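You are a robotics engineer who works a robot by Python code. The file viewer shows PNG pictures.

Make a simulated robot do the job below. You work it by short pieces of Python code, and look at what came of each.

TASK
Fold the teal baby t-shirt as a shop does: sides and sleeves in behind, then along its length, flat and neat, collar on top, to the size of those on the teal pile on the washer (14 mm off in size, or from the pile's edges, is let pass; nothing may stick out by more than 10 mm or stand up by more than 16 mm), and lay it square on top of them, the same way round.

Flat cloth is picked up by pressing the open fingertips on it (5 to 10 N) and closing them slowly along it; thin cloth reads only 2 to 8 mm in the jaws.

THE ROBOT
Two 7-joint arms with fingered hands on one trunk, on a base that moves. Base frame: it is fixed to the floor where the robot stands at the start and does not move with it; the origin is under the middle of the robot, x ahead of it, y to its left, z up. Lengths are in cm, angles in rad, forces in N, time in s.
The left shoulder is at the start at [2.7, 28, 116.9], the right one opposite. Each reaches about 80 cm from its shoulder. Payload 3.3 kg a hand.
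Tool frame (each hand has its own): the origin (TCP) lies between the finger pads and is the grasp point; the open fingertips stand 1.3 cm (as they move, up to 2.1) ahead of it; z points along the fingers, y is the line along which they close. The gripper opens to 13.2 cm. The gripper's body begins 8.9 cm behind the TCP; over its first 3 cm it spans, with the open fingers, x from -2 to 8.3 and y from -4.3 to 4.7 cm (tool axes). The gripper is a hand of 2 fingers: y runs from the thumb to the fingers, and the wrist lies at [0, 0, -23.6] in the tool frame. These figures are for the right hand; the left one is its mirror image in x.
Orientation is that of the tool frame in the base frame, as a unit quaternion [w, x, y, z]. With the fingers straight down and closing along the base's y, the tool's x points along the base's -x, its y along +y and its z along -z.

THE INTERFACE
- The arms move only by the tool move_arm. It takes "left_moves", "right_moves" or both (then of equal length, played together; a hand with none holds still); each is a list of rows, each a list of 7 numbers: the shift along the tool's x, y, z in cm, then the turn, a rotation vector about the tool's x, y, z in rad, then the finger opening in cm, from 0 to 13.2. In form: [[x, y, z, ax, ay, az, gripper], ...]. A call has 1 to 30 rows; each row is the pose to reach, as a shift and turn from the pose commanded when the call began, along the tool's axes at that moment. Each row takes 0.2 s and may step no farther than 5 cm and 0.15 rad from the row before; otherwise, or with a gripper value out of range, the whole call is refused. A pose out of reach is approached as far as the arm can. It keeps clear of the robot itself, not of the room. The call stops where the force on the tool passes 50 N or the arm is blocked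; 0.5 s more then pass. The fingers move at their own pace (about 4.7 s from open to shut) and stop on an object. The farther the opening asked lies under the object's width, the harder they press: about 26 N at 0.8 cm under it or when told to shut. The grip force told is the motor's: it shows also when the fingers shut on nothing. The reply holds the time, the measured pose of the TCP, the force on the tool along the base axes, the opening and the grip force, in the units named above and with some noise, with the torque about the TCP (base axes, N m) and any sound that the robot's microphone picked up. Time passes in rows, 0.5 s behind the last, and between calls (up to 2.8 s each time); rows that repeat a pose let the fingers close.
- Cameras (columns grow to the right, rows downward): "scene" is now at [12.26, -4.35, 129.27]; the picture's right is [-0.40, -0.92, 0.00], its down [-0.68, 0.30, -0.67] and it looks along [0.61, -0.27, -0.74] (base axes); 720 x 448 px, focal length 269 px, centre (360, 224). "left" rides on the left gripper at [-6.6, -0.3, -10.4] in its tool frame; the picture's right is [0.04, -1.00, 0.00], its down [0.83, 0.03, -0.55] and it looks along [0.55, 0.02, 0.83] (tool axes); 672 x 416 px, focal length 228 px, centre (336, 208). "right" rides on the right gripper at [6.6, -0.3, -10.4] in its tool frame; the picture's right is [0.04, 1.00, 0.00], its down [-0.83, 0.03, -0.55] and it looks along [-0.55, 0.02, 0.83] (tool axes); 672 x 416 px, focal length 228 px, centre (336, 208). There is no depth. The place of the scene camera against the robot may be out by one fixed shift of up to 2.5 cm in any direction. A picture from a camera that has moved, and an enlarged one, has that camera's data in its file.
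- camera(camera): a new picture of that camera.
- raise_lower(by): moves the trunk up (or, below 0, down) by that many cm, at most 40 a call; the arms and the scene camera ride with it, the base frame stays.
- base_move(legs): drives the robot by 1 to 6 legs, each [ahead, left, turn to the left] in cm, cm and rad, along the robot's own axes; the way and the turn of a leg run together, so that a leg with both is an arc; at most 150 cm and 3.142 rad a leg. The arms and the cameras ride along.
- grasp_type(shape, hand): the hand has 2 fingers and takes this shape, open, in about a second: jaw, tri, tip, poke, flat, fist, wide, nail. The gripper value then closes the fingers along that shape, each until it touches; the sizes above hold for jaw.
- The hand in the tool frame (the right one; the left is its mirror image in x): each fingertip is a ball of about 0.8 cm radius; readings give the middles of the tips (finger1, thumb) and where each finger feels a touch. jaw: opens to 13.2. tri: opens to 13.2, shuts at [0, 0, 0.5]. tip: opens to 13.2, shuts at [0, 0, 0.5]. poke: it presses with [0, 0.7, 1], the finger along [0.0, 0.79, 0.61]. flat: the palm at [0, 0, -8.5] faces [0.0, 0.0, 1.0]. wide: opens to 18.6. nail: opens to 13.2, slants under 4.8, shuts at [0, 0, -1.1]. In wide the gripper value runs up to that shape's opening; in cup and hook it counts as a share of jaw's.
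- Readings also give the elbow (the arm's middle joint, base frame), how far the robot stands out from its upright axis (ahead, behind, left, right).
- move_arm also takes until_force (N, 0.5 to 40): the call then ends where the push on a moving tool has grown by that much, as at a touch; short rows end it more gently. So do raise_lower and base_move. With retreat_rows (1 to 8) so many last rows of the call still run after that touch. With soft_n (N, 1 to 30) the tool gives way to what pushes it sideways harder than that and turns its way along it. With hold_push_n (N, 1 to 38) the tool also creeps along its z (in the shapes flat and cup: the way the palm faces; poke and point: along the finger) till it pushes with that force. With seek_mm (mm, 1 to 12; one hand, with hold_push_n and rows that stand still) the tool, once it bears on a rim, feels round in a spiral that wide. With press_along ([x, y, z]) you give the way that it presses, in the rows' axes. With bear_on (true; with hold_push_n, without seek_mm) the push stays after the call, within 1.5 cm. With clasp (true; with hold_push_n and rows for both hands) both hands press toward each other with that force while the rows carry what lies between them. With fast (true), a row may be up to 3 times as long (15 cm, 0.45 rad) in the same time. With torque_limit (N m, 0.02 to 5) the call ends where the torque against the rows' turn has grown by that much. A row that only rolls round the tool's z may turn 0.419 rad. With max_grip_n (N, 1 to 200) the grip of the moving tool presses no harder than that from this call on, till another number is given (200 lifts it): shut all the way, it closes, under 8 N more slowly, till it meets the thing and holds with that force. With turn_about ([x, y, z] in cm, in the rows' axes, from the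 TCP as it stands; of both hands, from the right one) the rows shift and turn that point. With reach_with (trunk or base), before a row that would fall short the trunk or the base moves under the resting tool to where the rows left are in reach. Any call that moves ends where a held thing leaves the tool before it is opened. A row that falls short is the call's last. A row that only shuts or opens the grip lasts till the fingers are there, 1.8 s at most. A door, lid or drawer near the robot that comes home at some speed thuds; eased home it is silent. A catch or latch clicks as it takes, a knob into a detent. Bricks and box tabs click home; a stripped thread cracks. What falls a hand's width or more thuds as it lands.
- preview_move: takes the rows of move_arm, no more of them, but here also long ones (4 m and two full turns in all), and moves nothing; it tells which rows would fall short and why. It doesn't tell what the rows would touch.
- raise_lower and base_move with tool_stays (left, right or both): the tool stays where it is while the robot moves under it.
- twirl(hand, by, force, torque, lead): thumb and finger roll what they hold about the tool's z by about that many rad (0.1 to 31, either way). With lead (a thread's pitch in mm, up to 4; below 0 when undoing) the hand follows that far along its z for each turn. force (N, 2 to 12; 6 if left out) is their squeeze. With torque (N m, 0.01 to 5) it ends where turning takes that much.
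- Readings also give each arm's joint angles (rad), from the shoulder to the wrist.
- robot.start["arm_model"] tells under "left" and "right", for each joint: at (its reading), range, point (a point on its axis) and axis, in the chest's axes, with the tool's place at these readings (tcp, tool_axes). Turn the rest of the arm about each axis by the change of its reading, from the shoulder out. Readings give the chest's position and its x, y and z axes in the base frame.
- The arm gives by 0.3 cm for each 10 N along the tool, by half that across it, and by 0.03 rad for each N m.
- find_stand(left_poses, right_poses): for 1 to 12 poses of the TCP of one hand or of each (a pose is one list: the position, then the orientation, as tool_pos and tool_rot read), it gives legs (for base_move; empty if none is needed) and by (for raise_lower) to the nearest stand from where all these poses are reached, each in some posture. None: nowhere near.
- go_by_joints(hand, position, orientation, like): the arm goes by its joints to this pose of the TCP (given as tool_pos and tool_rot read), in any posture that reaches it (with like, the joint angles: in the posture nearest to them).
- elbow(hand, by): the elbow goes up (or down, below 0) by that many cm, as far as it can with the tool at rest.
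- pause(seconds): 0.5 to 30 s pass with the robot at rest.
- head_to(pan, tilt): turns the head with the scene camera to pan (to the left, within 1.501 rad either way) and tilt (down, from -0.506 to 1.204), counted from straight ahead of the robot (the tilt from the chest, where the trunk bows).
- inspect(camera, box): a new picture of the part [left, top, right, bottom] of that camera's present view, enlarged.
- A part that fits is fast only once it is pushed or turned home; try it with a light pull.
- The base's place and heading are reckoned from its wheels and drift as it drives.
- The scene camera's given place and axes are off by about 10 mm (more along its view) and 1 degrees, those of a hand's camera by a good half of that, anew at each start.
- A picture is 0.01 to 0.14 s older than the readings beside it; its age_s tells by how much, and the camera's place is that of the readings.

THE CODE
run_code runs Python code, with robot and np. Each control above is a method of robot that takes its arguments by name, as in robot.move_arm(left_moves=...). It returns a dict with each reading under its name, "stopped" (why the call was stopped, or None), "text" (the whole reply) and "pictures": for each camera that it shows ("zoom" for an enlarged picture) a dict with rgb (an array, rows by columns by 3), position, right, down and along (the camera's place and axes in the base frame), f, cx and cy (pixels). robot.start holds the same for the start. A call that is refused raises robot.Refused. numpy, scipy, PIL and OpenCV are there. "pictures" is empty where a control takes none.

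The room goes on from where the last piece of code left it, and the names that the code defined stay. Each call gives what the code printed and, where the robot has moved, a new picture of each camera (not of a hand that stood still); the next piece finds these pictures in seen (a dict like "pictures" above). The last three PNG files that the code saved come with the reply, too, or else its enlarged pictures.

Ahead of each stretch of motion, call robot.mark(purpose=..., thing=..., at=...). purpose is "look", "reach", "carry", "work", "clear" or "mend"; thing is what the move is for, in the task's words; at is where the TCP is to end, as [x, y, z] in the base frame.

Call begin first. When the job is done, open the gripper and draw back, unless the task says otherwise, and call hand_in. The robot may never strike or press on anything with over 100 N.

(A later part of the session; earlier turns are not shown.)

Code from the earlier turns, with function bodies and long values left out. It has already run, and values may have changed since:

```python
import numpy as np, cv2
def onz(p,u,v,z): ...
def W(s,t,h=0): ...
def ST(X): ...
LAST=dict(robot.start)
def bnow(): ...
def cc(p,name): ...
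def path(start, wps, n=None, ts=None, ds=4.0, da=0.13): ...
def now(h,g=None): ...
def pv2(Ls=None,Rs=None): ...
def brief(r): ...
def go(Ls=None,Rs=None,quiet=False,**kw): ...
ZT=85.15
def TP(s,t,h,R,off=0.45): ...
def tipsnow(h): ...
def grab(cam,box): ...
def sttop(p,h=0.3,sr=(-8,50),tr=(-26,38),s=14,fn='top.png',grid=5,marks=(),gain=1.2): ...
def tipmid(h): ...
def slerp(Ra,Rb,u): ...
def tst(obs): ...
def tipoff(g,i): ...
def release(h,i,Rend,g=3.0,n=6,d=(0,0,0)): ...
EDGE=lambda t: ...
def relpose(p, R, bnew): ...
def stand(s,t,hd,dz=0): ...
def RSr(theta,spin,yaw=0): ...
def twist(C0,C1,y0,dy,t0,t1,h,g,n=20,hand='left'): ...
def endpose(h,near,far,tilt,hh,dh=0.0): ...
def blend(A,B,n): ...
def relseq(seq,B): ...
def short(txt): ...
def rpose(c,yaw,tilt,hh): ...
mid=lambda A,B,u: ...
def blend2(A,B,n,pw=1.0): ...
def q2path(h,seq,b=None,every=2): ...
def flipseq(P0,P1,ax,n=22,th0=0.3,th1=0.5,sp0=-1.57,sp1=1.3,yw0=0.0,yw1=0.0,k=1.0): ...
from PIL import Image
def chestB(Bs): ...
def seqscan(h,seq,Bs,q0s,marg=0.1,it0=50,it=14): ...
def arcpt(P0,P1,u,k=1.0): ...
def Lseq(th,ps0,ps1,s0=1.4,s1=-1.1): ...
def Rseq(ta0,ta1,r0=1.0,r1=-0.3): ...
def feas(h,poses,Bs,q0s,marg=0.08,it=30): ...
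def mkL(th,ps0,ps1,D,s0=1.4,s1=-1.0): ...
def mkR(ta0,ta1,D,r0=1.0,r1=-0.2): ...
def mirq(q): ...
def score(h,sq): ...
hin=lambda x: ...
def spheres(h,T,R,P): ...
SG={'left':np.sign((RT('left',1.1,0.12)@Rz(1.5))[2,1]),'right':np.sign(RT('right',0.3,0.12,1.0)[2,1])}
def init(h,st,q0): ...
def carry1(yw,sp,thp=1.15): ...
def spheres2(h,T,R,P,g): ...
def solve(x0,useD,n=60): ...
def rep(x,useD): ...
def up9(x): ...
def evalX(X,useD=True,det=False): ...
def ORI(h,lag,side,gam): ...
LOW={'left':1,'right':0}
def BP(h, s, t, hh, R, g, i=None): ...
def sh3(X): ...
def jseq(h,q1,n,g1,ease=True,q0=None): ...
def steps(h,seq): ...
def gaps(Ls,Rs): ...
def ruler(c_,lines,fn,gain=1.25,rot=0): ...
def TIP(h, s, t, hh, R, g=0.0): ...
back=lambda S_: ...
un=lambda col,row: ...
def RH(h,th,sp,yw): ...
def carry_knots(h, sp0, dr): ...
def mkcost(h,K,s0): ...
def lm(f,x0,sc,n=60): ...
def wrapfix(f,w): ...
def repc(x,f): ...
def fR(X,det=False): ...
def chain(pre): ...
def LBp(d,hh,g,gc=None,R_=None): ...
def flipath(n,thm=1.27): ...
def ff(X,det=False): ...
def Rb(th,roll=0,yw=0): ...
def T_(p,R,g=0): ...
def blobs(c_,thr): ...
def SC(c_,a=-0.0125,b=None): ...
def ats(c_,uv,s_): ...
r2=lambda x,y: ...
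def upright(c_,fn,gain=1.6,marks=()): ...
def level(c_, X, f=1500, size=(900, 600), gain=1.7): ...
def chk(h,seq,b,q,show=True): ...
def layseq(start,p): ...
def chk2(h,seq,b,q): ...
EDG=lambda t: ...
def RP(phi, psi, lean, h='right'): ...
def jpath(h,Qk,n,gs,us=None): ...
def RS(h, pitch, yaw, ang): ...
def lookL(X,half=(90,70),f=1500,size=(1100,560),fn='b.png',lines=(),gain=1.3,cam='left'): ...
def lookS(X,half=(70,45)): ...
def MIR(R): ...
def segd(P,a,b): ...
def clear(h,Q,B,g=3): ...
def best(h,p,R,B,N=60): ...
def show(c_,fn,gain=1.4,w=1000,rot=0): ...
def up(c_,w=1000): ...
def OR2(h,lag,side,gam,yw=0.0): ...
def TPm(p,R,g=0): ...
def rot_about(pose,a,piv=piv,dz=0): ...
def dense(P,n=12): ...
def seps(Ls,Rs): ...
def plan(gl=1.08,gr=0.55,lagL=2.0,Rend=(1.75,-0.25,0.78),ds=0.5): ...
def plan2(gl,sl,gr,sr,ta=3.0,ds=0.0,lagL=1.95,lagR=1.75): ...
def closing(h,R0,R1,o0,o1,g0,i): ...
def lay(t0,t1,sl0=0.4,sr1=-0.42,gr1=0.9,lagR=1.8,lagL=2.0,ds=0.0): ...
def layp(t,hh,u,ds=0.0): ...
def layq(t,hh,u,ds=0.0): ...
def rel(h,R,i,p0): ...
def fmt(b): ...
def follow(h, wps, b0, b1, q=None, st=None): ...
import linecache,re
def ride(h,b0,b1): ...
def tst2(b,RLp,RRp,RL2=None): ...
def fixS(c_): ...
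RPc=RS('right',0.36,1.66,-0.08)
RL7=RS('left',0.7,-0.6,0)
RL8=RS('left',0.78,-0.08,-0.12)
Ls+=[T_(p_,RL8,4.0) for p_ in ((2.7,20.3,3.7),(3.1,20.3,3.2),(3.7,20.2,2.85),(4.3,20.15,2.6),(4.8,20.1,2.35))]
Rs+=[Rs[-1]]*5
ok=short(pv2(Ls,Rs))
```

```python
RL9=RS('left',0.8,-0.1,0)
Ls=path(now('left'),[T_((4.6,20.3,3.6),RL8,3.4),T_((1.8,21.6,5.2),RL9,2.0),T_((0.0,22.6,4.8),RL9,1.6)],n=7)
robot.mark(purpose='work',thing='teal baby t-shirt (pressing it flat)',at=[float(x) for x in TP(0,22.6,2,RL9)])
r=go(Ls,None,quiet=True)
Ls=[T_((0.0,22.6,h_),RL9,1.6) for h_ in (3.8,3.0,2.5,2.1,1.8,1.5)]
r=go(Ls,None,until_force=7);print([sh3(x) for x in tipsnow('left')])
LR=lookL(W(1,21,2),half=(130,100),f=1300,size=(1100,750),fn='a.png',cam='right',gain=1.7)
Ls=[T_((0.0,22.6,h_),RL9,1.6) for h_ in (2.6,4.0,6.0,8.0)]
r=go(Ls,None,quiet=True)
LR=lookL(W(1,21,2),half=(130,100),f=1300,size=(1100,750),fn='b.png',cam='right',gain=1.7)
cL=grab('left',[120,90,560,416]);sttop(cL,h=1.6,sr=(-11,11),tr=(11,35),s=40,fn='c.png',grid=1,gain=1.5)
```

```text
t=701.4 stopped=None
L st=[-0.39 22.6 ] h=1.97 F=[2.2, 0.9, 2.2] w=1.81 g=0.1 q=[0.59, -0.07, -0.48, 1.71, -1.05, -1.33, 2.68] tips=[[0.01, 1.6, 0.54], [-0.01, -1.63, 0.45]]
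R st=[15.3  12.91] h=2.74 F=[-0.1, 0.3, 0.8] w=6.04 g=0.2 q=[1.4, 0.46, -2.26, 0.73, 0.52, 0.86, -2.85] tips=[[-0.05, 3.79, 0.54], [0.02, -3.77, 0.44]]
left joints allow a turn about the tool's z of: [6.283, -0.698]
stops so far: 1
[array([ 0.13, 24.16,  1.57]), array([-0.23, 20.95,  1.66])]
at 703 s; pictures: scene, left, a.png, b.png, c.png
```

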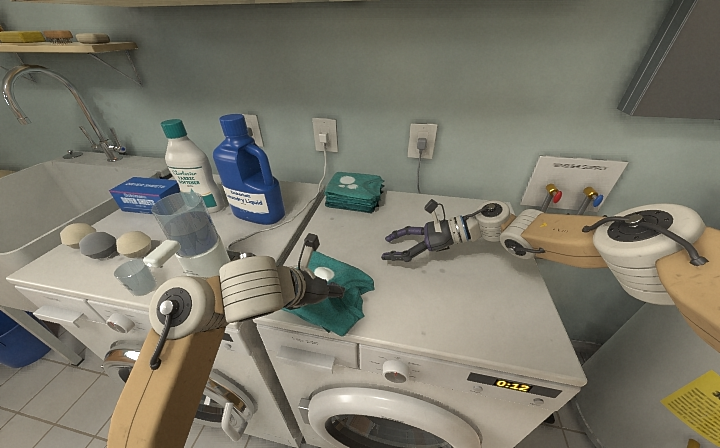

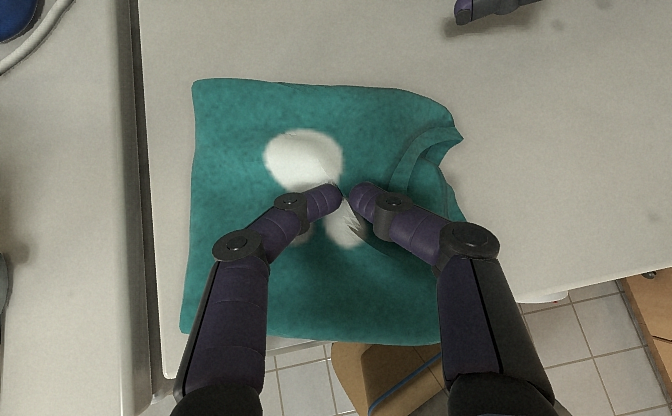

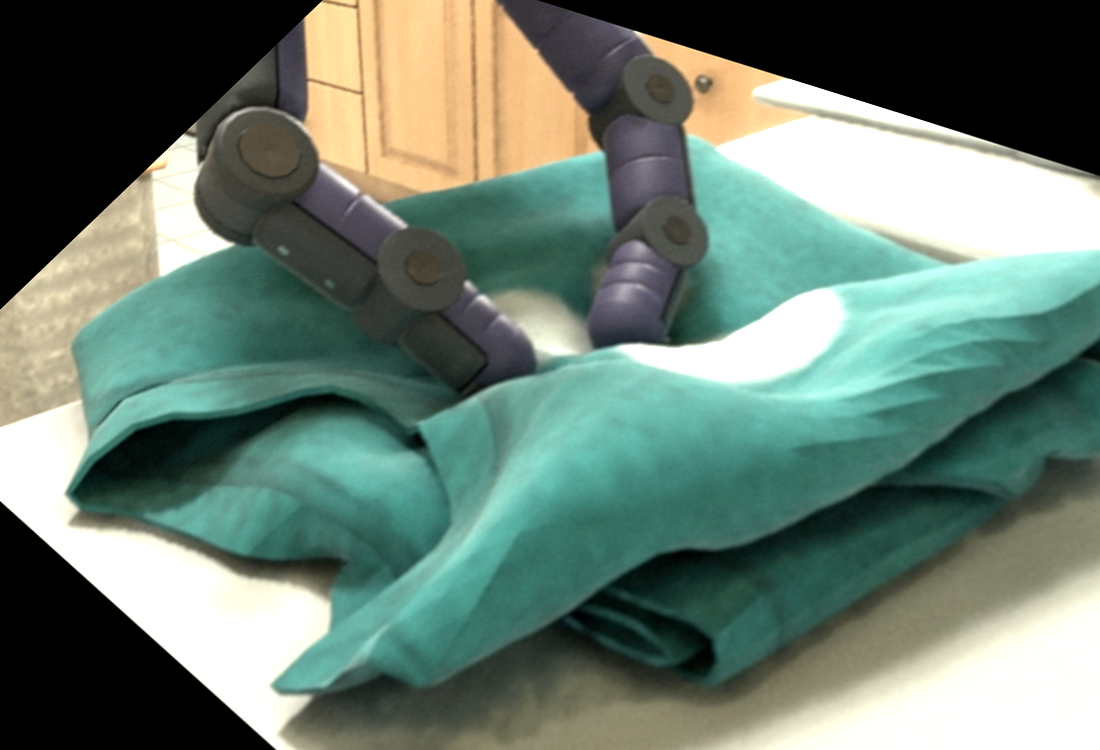

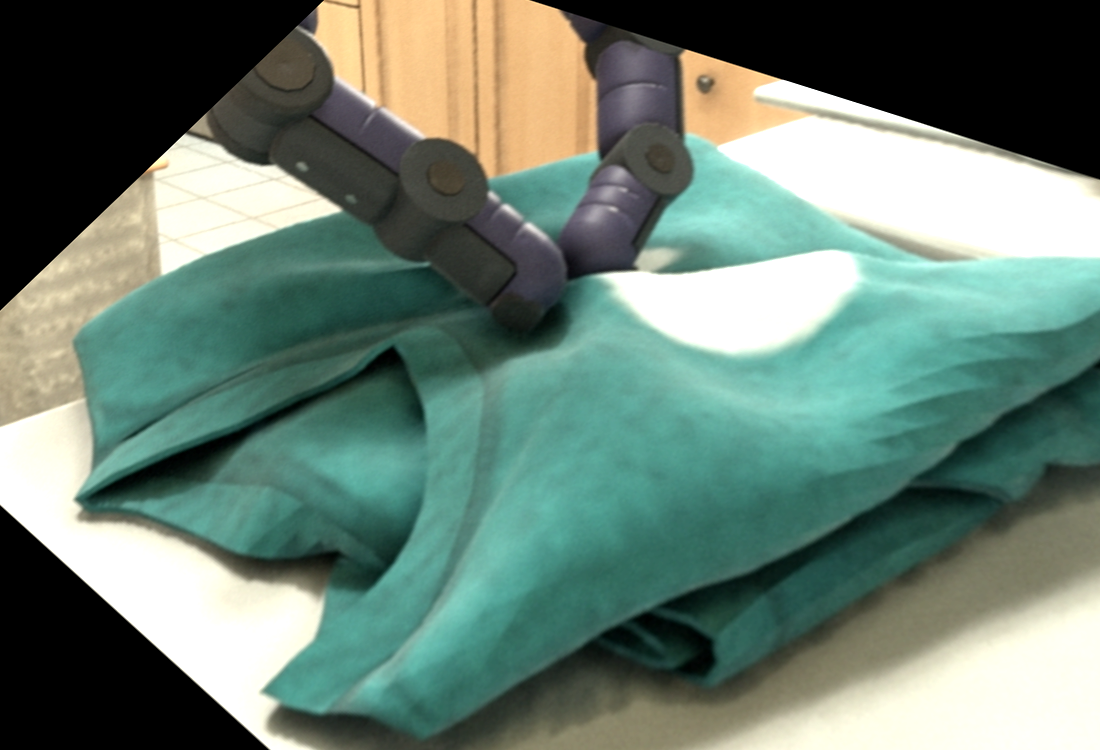

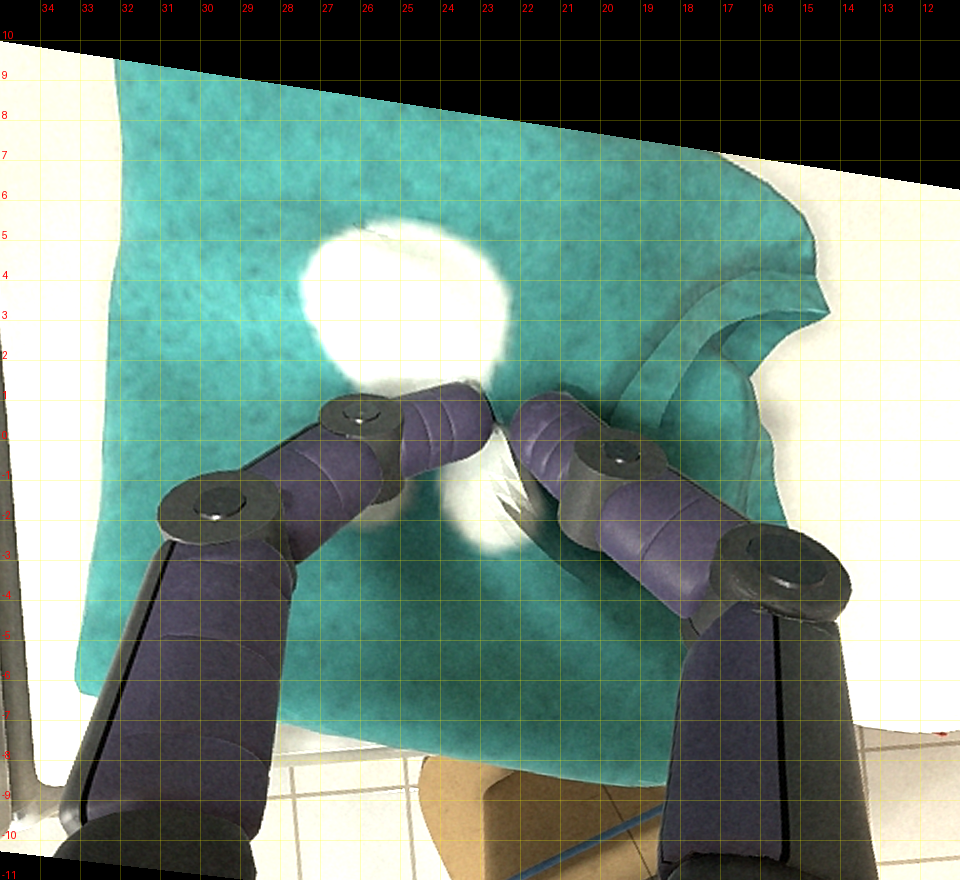

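```python
brief(LAST|{'text':''}) if False else None
print(tipmid('left'),LAST['left_width'],LAST['left_gripper_force'],LAST['left_fingertips'])
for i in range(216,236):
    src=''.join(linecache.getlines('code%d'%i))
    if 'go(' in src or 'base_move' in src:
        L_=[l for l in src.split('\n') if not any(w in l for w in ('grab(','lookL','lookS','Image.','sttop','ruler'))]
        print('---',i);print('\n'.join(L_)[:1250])
```

```text
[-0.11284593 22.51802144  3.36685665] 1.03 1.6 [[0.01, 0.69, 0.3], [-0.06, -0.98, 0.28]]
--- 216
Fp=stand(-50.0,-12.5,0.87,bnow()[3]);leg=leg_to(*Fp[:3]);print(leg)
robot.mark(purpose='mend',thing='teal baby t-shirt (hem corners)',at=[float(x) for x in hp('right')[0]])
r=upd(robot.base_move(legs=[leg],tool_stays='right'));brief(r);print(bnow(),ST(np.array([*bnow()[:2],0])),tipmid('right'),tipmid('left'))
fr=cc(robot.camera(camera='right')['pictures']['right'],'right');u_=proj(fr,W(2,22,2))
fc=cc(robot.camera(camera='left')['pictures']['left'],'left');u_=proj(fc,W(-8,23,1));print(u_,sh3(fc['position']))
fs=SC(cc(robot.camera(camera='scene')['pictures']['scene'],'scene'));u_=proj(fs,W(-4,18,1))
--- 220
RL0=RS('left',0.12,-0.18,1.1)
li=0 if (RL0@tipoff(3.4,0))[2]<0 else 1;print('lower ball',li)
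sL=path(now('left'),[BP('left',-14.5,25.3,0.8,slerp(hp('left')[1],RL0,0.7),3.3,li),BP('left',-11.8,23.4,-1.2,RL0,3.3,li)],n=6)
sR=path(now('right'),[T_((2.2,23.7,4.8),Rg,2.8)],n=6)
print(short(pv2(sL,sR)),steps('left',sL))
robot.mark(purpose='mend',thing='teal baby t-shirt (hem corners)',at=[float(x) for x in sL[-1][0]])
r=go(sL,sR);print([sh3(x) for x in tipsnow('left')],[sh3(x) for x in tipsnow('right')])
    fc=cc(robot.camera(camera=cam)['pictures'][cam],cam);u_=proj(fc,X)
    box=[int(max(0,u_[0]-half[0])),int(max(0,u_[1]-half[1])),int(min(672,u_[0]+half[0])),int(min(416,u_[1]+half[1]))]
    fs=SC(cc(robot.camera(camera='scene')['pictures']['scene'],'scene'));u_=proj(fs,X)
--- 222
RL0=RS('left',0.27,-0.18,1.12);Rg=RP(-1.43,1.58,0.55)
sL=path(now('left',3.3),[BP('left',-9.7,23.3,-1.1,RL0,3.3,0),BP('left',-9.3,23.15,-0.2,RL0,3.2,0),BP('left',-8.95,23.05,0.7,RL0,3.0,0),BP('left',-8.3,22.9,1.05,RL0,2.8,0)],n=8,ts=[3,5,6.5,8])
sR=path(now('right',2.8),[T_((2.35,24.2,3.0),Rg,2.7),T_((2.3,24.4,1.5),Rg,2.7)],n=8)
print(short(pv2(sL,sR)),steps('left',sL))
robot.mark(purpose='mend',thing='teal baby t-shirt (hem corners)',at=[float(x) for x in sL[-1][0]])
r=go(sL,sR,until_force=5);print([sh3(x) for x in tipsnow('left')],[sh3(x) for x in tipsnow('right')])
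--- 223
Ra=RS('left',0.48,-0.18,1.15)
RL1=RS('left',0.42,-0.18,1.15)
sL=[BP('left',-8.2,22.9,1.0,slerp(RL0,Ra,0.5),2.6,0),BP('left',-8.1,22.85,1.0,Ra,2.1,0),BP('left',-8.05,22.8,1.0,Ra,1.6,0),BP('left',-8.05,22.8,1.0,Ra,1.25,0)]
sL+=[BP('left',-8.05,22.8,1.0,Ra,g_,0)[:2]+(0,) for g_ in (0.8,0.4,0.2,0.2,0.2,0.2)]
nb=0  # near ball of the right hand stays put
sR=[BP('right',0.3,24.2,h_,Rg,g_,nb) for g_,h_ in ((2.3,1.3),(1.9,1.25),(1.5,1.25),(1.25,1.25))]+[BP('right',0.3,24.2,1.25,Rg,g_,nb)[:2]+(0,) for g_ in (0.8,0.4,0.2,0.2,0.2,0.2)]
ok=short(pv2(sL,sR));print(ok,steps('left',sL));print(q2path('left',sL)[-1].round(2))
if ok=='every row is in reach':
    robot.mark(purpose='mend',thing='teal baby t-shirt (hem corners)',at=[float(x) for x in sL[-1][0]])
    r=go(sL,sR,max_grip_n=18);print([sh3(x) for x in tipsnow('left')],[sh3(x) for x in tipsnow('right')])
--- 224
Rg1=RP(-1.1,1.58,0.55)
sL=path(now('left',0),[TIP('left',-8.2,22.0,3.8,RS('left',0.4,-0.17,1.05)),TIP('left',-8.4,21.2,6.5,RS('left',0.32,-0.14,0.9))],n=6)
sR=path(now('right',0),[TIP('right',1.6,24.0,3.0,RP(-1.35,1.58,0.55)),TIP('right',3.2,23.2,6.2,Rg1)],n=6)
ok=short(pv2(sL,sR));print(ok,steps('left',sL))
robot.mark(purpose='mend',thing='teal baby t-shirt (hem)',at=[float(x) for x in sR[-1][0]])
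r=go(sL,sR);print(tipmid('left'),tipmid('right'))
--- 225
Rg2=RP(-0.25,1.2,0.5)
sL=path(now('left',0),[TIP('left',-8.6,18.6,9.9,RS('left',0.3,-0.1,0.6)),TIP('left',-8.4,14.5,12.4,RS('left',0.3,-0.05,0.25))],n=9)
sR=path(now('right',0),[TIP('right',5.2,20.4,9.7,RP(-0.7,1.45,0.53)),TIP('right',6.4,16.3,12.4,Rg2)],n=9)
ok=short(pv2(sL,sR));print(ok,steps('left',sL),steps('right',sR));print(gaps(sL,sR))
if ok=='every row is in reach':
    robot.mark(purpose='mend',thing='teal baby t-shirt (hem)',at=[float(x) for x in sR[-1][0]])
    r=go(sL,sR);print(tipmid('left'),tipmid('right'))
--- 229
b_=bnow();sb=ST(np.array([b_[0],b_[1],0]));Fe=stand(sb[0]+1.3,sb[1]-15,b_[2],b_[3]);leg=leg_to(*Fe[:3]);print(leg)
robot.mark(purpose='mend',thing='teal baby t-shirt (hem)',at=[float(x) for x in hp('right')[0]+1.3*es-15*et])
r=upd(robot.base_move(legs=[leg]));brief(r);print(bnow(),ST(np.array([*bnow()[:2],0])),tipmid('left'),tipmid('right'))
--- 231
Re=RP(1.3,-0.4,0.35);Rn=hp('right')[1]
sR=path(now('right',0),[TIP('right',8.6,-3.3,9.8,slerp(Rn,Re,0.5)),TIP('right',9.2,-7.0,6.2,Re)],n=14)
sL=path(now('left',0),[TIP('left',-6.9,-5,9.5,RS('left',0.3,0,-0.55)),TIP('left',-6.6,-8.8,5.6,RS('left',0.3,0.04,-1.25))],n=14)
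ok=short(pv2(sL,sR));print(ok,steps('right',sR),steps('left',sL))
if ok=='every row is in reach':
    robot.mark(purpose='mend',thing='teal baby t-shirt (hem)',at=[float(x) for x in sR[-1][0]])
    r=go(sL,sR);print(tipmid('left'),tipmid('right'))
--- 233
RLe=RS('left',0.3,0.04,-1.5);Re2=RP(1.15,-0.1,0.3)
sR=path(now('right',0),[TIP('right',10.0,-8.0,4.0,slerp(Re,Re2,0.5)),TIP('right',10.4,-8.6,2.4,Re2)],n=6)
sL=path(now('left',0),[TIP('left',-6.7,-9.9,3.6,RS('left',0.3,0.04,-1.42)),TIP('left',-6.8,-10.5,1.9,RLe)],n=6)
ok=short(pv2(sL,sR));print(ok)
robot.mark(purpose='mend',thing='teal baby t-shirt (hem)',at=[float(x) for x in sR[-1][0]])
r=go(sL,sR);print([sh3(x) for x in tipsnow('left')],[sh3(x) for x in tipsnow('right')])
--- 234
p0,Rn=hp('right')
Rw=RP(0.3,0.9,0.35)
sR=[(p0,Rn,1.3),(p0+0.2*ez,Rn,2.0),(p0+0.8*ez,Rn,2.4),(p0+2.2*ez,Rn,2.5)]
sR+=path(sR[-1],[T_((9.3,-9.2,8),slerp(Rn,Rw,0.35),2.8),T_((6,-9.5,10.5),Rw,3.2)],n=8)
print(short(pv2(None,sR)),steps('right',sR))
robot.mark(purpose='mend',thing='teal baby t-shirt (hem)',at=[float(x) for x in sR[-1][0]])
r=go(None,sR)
at 703 s; pictures: none, as the robot has not moved
```

```python
c=lookS(W(0,23,2));up(c,1100)
Image.fromarray(up(c,1100)['rgb']).save('a.png')
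Image.fromarray(robot.camera(camera='scene')['pictures']['scene']['rgb']).resize((1440,896)).save('b.png')
Image.fromarray(robot.camera(camera='right')['pictures']['right']['rgb']).resize((1344,832)).save('c.png')
print(bnow(), ST(np.r_[bnow()[:2],0]))
```

```text
(0.7, -19.66, 0.538, 0.09000000000000341) [-44.68748271   1.22328017]
at 703 s; pictures: a.png, b.png, c.png
```

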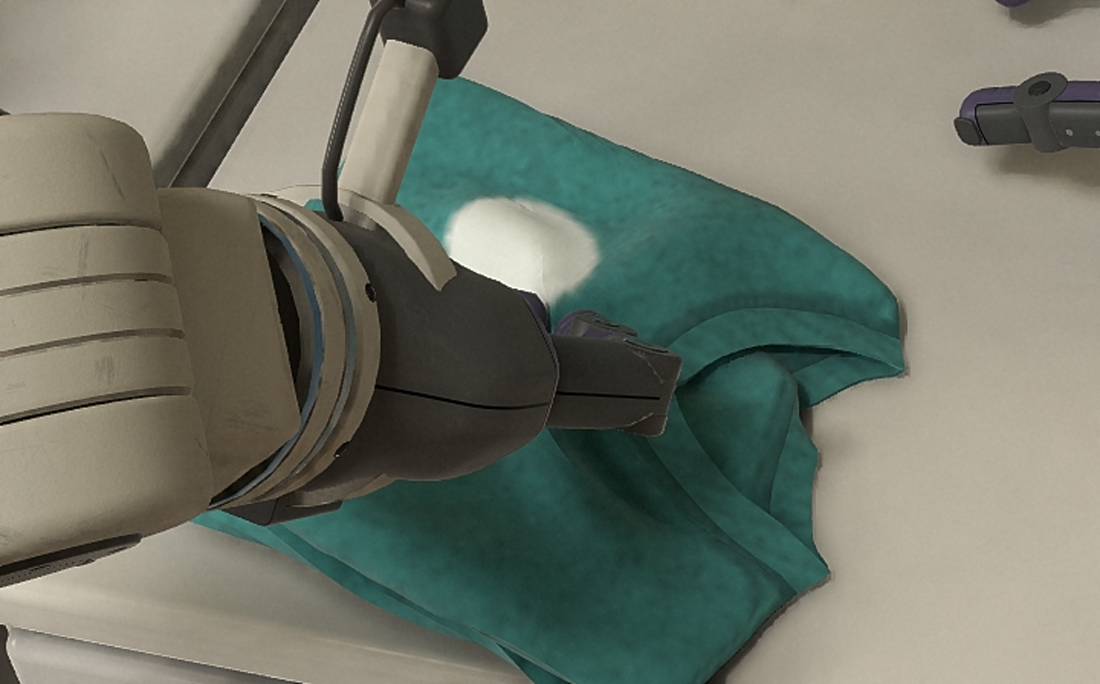

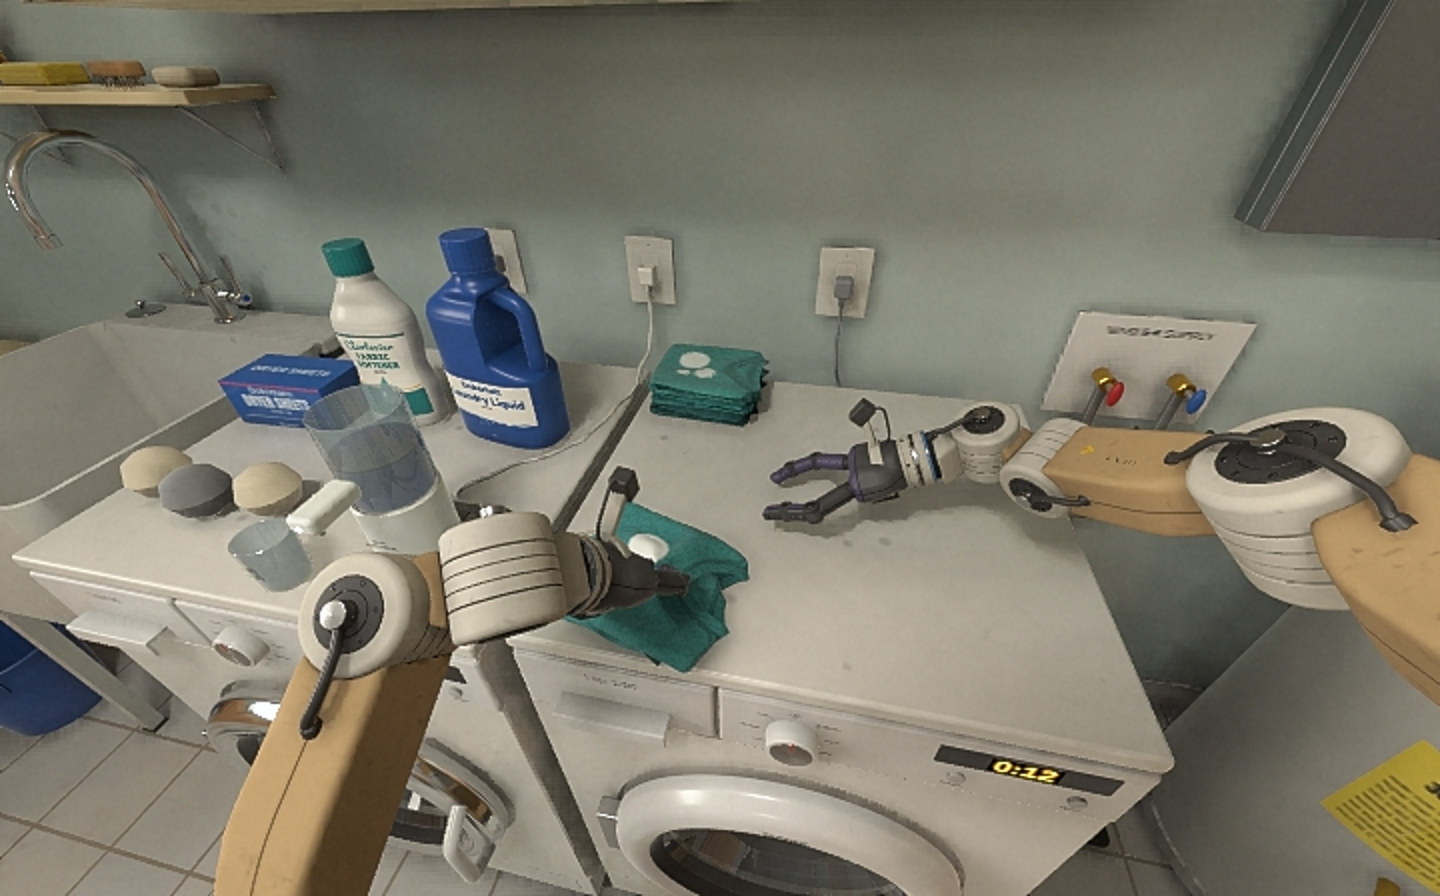

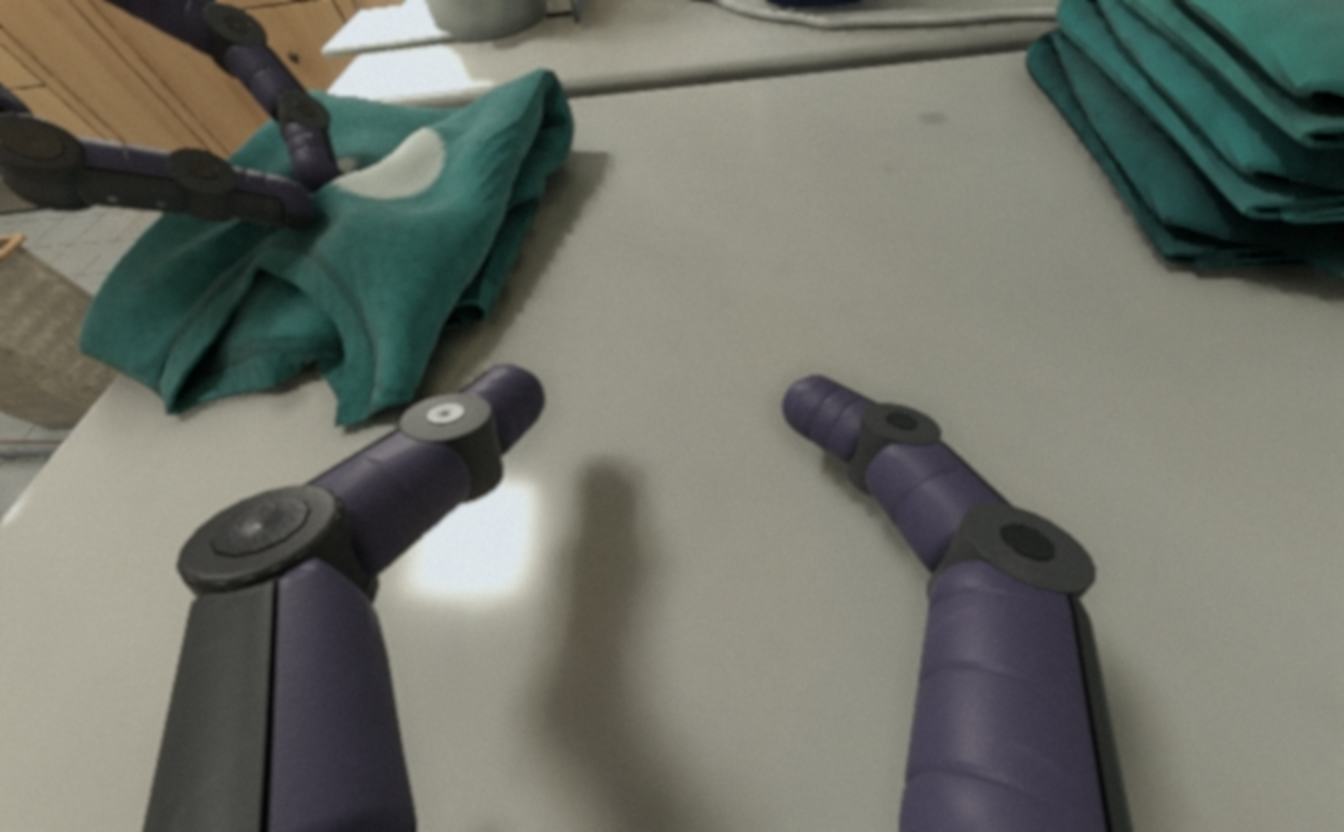

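```python
import linecache
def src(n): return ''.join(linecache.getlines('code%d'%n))
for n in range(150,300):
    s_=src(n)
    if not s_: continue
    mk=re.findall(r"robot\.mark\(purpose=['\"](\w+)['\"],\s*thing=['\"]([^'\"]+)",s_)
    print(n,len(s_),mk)
```

```text
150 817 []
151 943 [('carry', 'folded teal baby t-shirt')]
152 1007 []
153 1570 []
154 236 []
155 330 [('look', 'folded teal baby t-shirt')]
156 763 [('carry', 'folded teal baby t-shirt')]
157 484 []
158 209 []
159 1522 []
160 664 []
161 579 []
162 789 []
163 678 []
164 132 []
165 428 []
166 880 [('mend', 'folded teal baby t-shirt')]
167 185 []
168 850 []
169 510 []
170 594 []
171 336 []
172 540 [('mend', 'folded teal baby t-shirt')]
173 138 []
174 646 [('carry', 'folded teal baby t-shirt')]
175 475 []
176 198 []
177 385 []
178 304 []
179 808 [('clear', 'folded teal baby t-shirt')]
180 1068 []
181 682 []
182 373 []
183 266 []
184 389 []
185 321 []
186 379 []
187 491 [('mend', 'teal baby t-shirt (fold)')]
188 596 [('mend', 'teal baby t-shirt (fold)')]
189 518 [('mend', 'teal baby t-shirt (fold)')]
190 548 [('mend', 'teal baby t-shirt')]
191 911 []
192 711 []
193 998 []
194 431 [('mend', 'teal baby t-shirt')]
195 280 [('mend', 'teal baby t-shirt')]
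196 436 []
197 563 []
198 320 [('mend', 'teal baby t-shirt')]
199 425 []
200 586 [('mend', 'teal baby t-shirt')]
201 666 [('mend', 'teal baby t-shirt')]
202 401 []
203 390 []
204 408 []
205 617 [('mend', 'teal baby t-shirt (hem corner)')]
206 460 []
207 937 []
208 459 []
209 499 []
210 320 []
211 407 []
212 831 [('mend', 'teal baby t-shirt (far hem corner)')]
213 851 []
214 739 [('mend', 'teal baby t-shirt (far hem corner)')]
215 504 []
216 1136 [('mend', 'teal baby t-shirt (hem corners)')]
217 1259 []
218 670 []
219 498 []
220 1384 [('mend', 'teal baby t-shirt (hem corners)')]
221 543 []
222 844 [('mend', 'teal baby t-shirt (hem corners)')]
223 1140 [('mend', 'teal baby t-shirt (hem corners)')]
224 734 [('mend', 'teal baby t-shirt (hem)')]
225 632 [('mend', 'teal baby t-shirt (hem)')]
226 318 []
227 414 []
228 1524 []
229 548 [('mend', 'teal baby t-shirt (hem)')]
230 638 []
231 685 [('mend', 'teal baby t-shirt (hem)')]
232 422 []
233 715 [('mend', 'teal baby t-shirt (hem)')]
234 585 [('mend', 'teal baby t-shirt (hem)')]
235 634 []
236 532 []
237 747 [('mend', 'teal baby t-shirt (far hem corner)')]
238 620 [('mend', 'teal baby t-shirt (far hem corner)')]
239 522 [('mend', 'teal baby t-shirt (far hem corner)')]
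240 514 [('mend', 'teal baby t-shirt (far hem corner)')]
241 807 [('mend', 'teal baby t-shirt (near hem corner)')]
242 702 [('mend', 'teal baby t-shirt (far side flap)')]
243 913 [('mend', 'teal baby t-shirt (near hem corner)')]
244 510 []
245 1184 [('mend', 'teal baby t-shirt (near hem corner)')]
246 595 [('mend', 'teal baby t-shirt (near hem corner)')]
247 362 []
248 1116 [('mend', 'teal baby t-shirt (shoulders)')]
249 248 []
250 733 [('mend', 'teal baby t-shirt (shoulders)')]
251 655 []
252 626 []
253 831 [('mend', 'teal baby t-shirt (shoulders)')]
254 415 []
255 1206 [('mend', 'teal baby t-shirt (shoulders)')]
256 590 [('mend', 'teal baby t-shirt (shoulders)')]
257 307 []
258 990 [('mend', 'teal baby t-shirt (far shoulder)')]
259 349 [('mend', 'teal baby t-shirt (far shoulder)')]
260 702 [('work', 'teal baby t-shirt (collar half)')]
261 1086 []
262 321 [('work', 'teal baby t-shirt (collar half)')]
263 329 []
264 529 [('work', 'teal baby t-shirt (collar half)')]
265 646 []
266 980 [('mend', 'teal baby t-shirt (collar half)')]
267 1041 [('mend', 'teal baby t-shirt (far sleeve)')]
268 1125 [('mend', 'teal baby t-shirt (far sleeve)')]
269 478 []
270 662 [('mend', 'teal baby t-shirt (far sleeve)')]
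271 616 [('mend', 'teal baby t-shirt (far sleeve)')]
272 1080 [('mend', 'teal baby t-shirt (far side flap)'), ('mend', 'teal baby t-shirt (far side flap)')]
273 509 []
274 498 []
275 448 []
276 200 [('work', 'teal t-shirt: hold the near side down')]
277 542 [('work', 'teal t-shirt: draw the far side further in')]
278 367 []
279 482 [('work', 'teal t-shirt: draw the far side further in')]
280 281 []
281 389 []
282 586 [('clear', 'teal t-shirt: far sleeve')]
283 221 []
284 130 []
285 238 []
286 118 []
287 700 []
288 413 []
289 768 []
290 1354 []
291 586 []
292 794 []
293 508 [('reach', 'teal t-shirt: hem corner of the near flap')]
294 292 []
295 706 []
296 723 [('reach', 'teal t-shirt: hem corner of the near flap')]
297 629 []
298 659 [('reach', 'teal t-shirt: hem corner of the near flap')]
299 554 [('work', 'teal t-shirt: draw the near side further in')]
at 703 s; pictures: none, as the robot has not moved
```

```python
zR=up(grab('right',[40,90,260,240]),1100);ruler(zR,[],'b.png',1.6)
zS=up(lookS(W(0,17,1.5),(30,24)),1000);ruler(zS,[],'c.png',1.5)
fl=cc(robot.camera(camera='left')['pictures']['left'],'left');ruler(up(fl,1200),[],'a.png',1.3)
print(LOW)
```

```text
{'left': 1, 'right': 0}
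at 703 s; pictures: b.png, c.png, a.png
```

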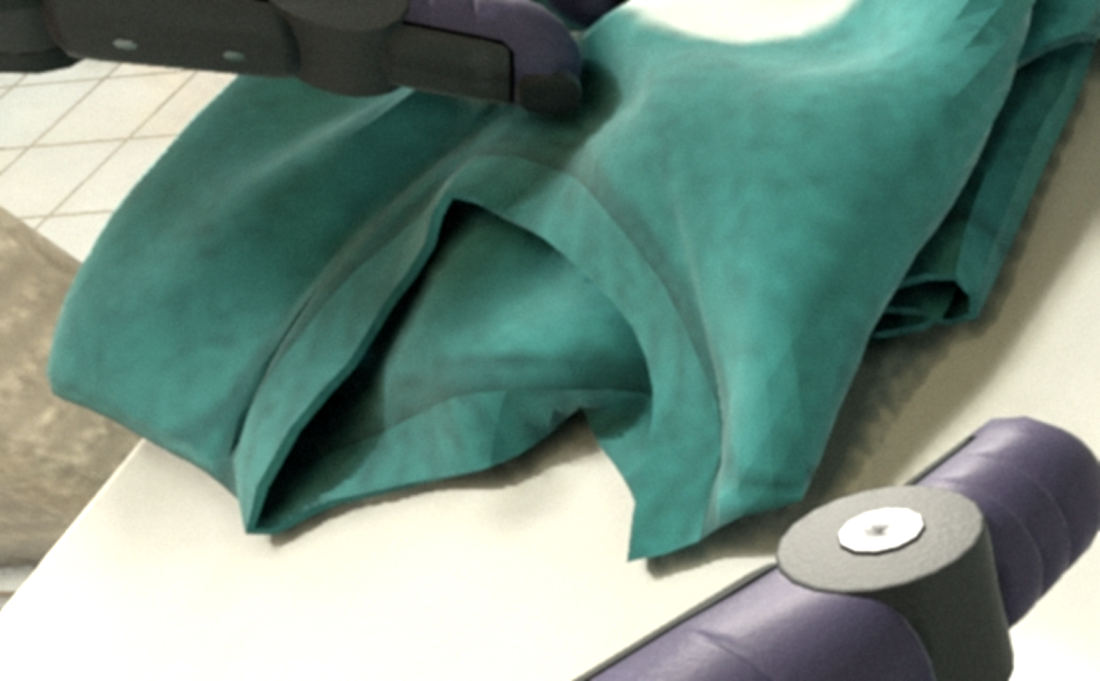

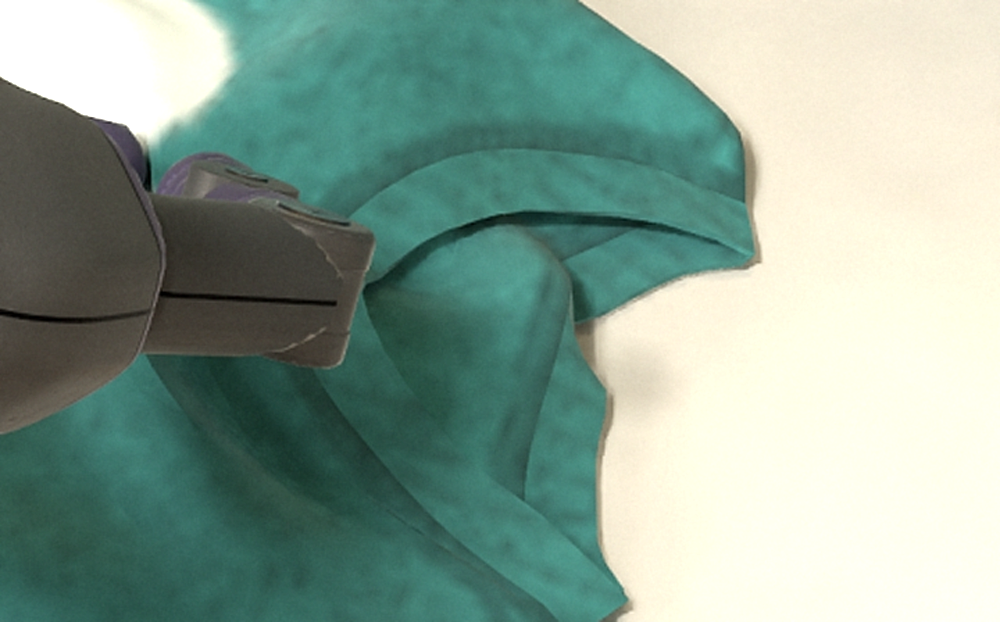

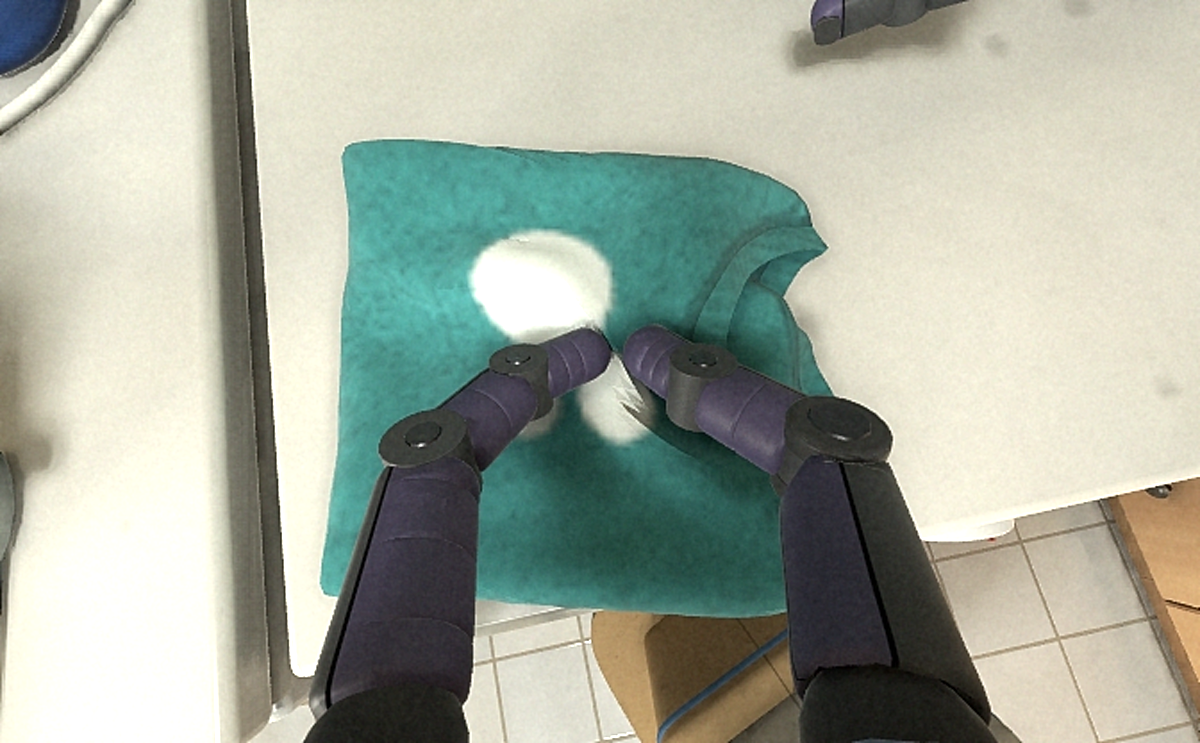

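```python
fL=up(fl,1200)
print('far neck',tst([(zR,630,560),(zS,757,260),(fL,828,248)]),tst([(zR,630,560),(fL,828,248)]))
print('near neck',tst([(zR,250,530),(zS,627,601)]))
print('kink',tst([(zR,485,468),(zS,607,392)]),tst([(zR,485,468),(fL,806,335)]))
print('arch',tst([(zR,582,410),(zS,576,323)]),tst([(zR,582,410),(fL,785,296)]))
print('front band centre',tst([(zR,452,200),(zS,363,288)]))
print('near shoulder',tst([(zR,55,392)]+[(zR,55,392)]) if 0 else sh3(onz(zR,55,392,ZT+0.3)))
print('far fold corner',sh3(onz(fL,345,148,ZT+3.0)),'near fold corner',sh3(onz(fL,322,590,ZT+1.5)))
print('washer edge',[sh3(onz(fL,u,v,ZT)) for u,v in [(930,530),(1190,482),(330,672)]])
```

```text
far neck (array([ 3.51, 13.56,  0.22]), array([0.1 , 0.28, 0.27])) (array([ 3.7 , 13.42,  0.35]), array([0.05, 0.05]))
near neck (array([-3.61, 13.85,  0.22]), array([0.13, 0.13]))
kink (array([-0.07, 15.21,  0.23]), array([0.15, 0.15])) (array([ 0.27, 15.01,  0.36]), array([0.11, 0.11]))
arch (array([ 1.12, 16.22,  0.27]), array([0.01, 0.01])) (array([ 1.84, 15.8 ,  0.82]), array([0.01, 0.01]))
front band centre (array([-0.92, 18.96,  2.5 ]), array([0.12, 0.12]))
near shoulder [-9.95 16.4   0.3 ]
far fold corner [ 8.86 31.14  3.  ] near fold corner [-6.19 33.16  1.5 ]
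washer edge [array([-7.28, 12.19,  0.  ]), array([-6.85,  2.65,  0.  ]), array([-9.27, 33.96,  0.  ])]
at 703 s; pictures: none, as the robot has not moved
```

```python
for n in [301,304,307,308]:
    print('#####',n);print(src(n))
print(SG, [sh3(LAST[h+'_elbow']) for h in ('left','right')] if 'left_elbow' in LAST else [k for k in LAST])
Image.fromarray(robot.start['pictures']['scene']['rgb']).resize((1440,896)).save('a.png')
```

```text
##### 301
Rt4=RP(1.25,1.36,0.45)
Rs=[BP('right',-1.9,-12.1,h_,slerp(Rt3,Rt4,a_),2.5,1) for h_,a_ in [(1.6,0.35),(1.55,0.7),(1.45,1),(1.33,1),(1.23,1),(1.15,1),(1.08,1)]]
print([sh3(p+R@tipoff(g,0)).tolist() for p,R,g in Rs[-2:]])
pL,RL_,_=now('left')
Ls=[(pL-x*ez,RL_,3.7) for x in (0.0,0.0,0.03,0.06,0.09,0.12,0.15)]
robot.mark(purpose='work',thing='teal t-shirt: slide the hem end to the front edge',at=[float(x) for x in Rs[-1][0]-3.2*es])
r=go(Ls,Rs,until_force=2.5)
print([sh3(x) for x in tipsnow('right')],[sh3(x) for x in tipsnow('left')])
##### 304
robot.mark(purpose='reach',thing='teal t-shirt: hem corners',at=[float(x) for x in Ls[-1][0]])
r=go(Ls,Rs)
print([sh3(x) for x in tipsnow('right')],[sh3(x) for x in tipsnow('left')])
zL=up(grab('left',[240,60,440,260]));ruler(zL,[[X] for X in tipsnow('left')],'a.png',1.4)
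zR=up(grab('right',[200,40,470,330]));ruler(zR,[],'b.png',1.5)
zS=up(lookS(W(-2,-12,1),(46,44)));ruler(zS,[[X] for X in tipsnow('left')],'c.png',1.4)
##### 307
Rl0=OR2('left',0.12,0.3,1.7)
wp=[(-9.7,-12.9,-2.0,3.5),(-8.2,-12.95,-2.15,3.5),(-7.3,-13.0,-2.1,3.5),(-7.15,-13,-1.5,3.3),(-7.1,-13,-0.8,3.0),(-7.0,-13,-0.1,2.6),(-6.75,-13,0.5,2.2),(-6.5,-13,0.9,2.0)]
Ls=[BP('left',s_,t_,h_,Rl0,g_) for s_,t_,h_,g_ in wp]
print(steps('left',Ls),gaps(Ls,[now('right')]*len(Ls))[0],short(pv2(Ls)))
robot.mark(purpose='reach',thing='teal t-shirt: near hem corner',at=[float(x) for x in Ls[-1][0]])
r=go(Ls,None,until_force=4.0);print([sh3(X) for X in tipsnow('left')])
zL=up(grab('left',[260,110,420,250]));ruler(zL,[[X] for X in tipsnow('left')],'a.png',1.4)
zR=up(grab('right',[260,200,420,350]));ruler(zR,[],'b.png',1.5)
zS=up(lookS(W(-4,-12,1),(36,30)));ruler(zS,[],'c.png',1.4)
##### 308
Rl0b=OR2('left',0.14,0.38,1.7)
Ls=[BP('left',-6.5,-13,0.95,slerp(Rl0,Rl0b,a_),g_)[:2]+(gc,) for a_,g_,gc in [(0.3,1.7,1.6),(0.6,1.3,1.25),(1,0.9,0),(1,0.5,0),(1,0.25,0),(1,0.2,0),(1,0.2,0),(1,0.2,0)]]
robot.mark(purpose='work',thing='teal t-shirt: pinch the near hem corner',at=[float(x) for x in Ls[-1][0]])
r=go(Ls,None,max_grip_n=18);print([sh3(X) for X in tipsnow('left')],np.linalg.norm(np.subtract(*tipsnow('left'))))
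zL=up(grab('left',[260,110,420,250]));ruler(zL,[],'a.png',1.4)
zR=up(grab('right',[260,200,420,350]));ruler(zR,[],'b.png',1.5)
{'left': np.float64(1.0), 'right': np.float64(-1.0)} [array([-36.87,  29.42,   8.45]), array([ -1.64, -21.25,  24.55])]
at 703 s; pictures: a.png
```

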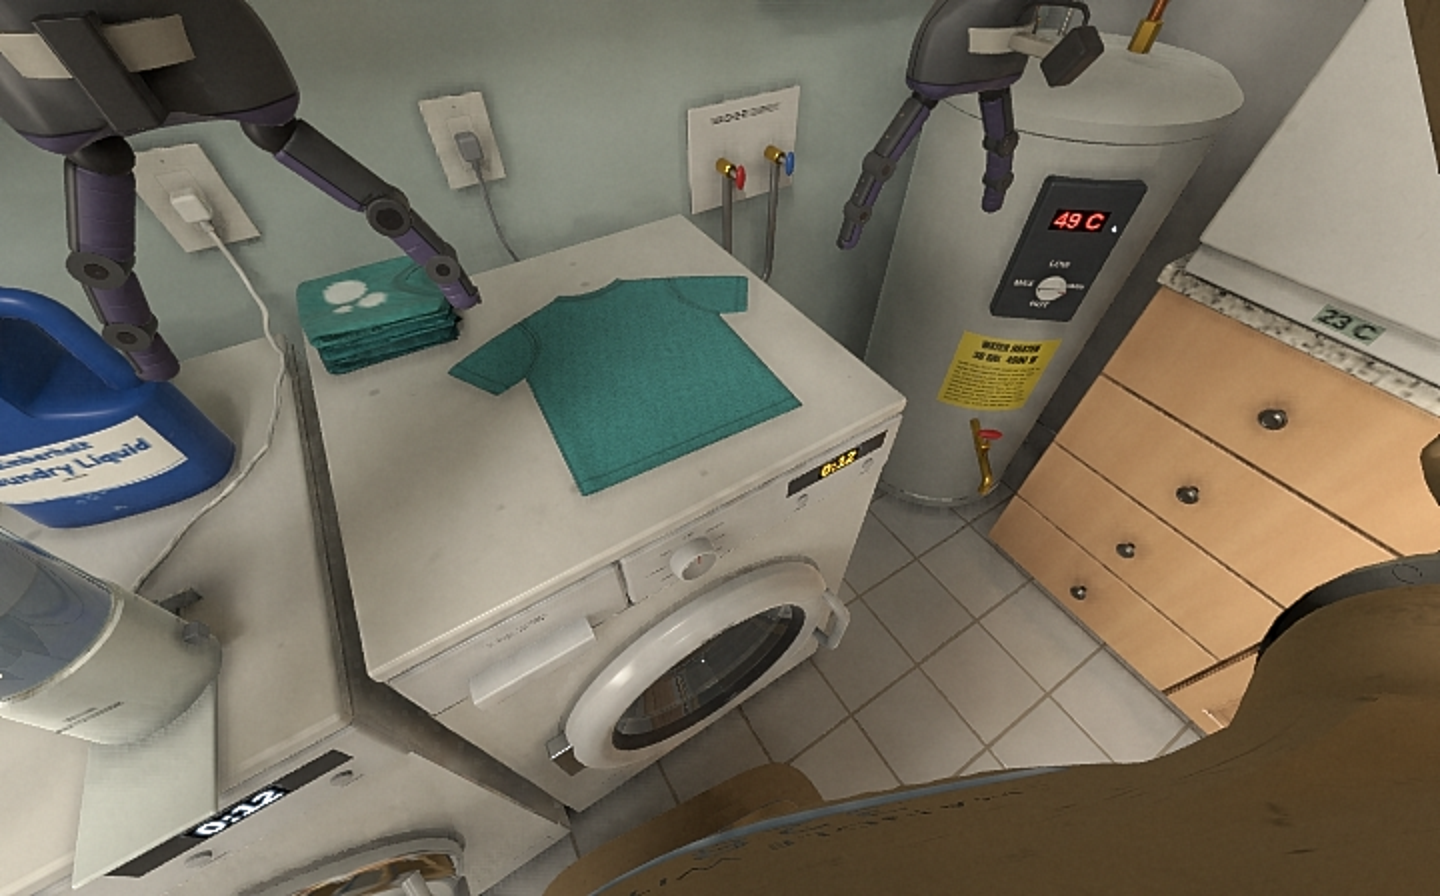

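```python
fs=SC(cc(robot.camera(camera='scene')['pictures']['scene'],'scene'))
z1=up(SC(grab('scene',[470,280,630,420])),1000);ruler(z1,[[W(s_,-23.5,0) for s_ in (-8,20)],[W(-6,t_,0) for t_ in (-26,0)]],'a.png',1.2)
print([sh3(onz(fs,u/2,v/2,ZT)) for u,v in [(1170,765),(1068,520),(1020,405),(700,692),(510,642)]])
p0=robot.start['pictures']['scene']
print('heater base',[sh3(onz(p0,u/2,v/2,0)) for u,v in [(880,485),(940,507),(1000,490)]],'cab',[sh3(onz(p0,u/2,v/2,0)) for u,v in [(992,540),(1200,735)]])
for h_ in (115,120,125): print('top',h_,[sh3(onz(p0,u/2,v/2,h_)) for u,v in [(925,95),(1100,140),(1243,100),(1100,35)]])
print([k for k in LAST if 'stands' in k],[LAST[k] for k in LAST if 'stands' in k])
```

```text
[array([ -5.  , -22.93,   0.  ]), array([ 22.87, -20.6 ,   0.  ]), array([ 48.78, -18.41,   0.  ]), array([-9.99, 14.88,  0.  ]), array([-10.49,  34.31,   0.  ])]
heater base [array([ 33.72, -75.08, -85.15]), array([ 18.93, -85.32, -85.15]), array([  15.08, -105.76,  -85.15])] cab [array([  3.55, -90.09, -85.15]), array([-53.72, -91.9 , -85.15])]
top 115 [array([  7.13, -25.63,  29.85]), array([ -7.11, -29.44,  29.85]), array([ -6.68, -48.5 ,  29.85]), array([ 14.7 , -58.93,  29.85])]
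top 120 [array([ -6.54, -11.22,  34.85]), array([-15.78, -13.7 ,  34.85]), array([-15.51, -26.08,  34.85]), array([ -1.62, -32.85,  34.85])]
top 125 [array([-20.2 ,   3.19,  39.85]), array([-24.46,   2.05,  39.85]), array([-24.33,  -3.65,  39.85]), array([-17.94,  -6.77,  39.85])]
['stands out'] [[65.0, 30.0, 34.0, 46.0]]
at 703 s; pictures: a.png
```

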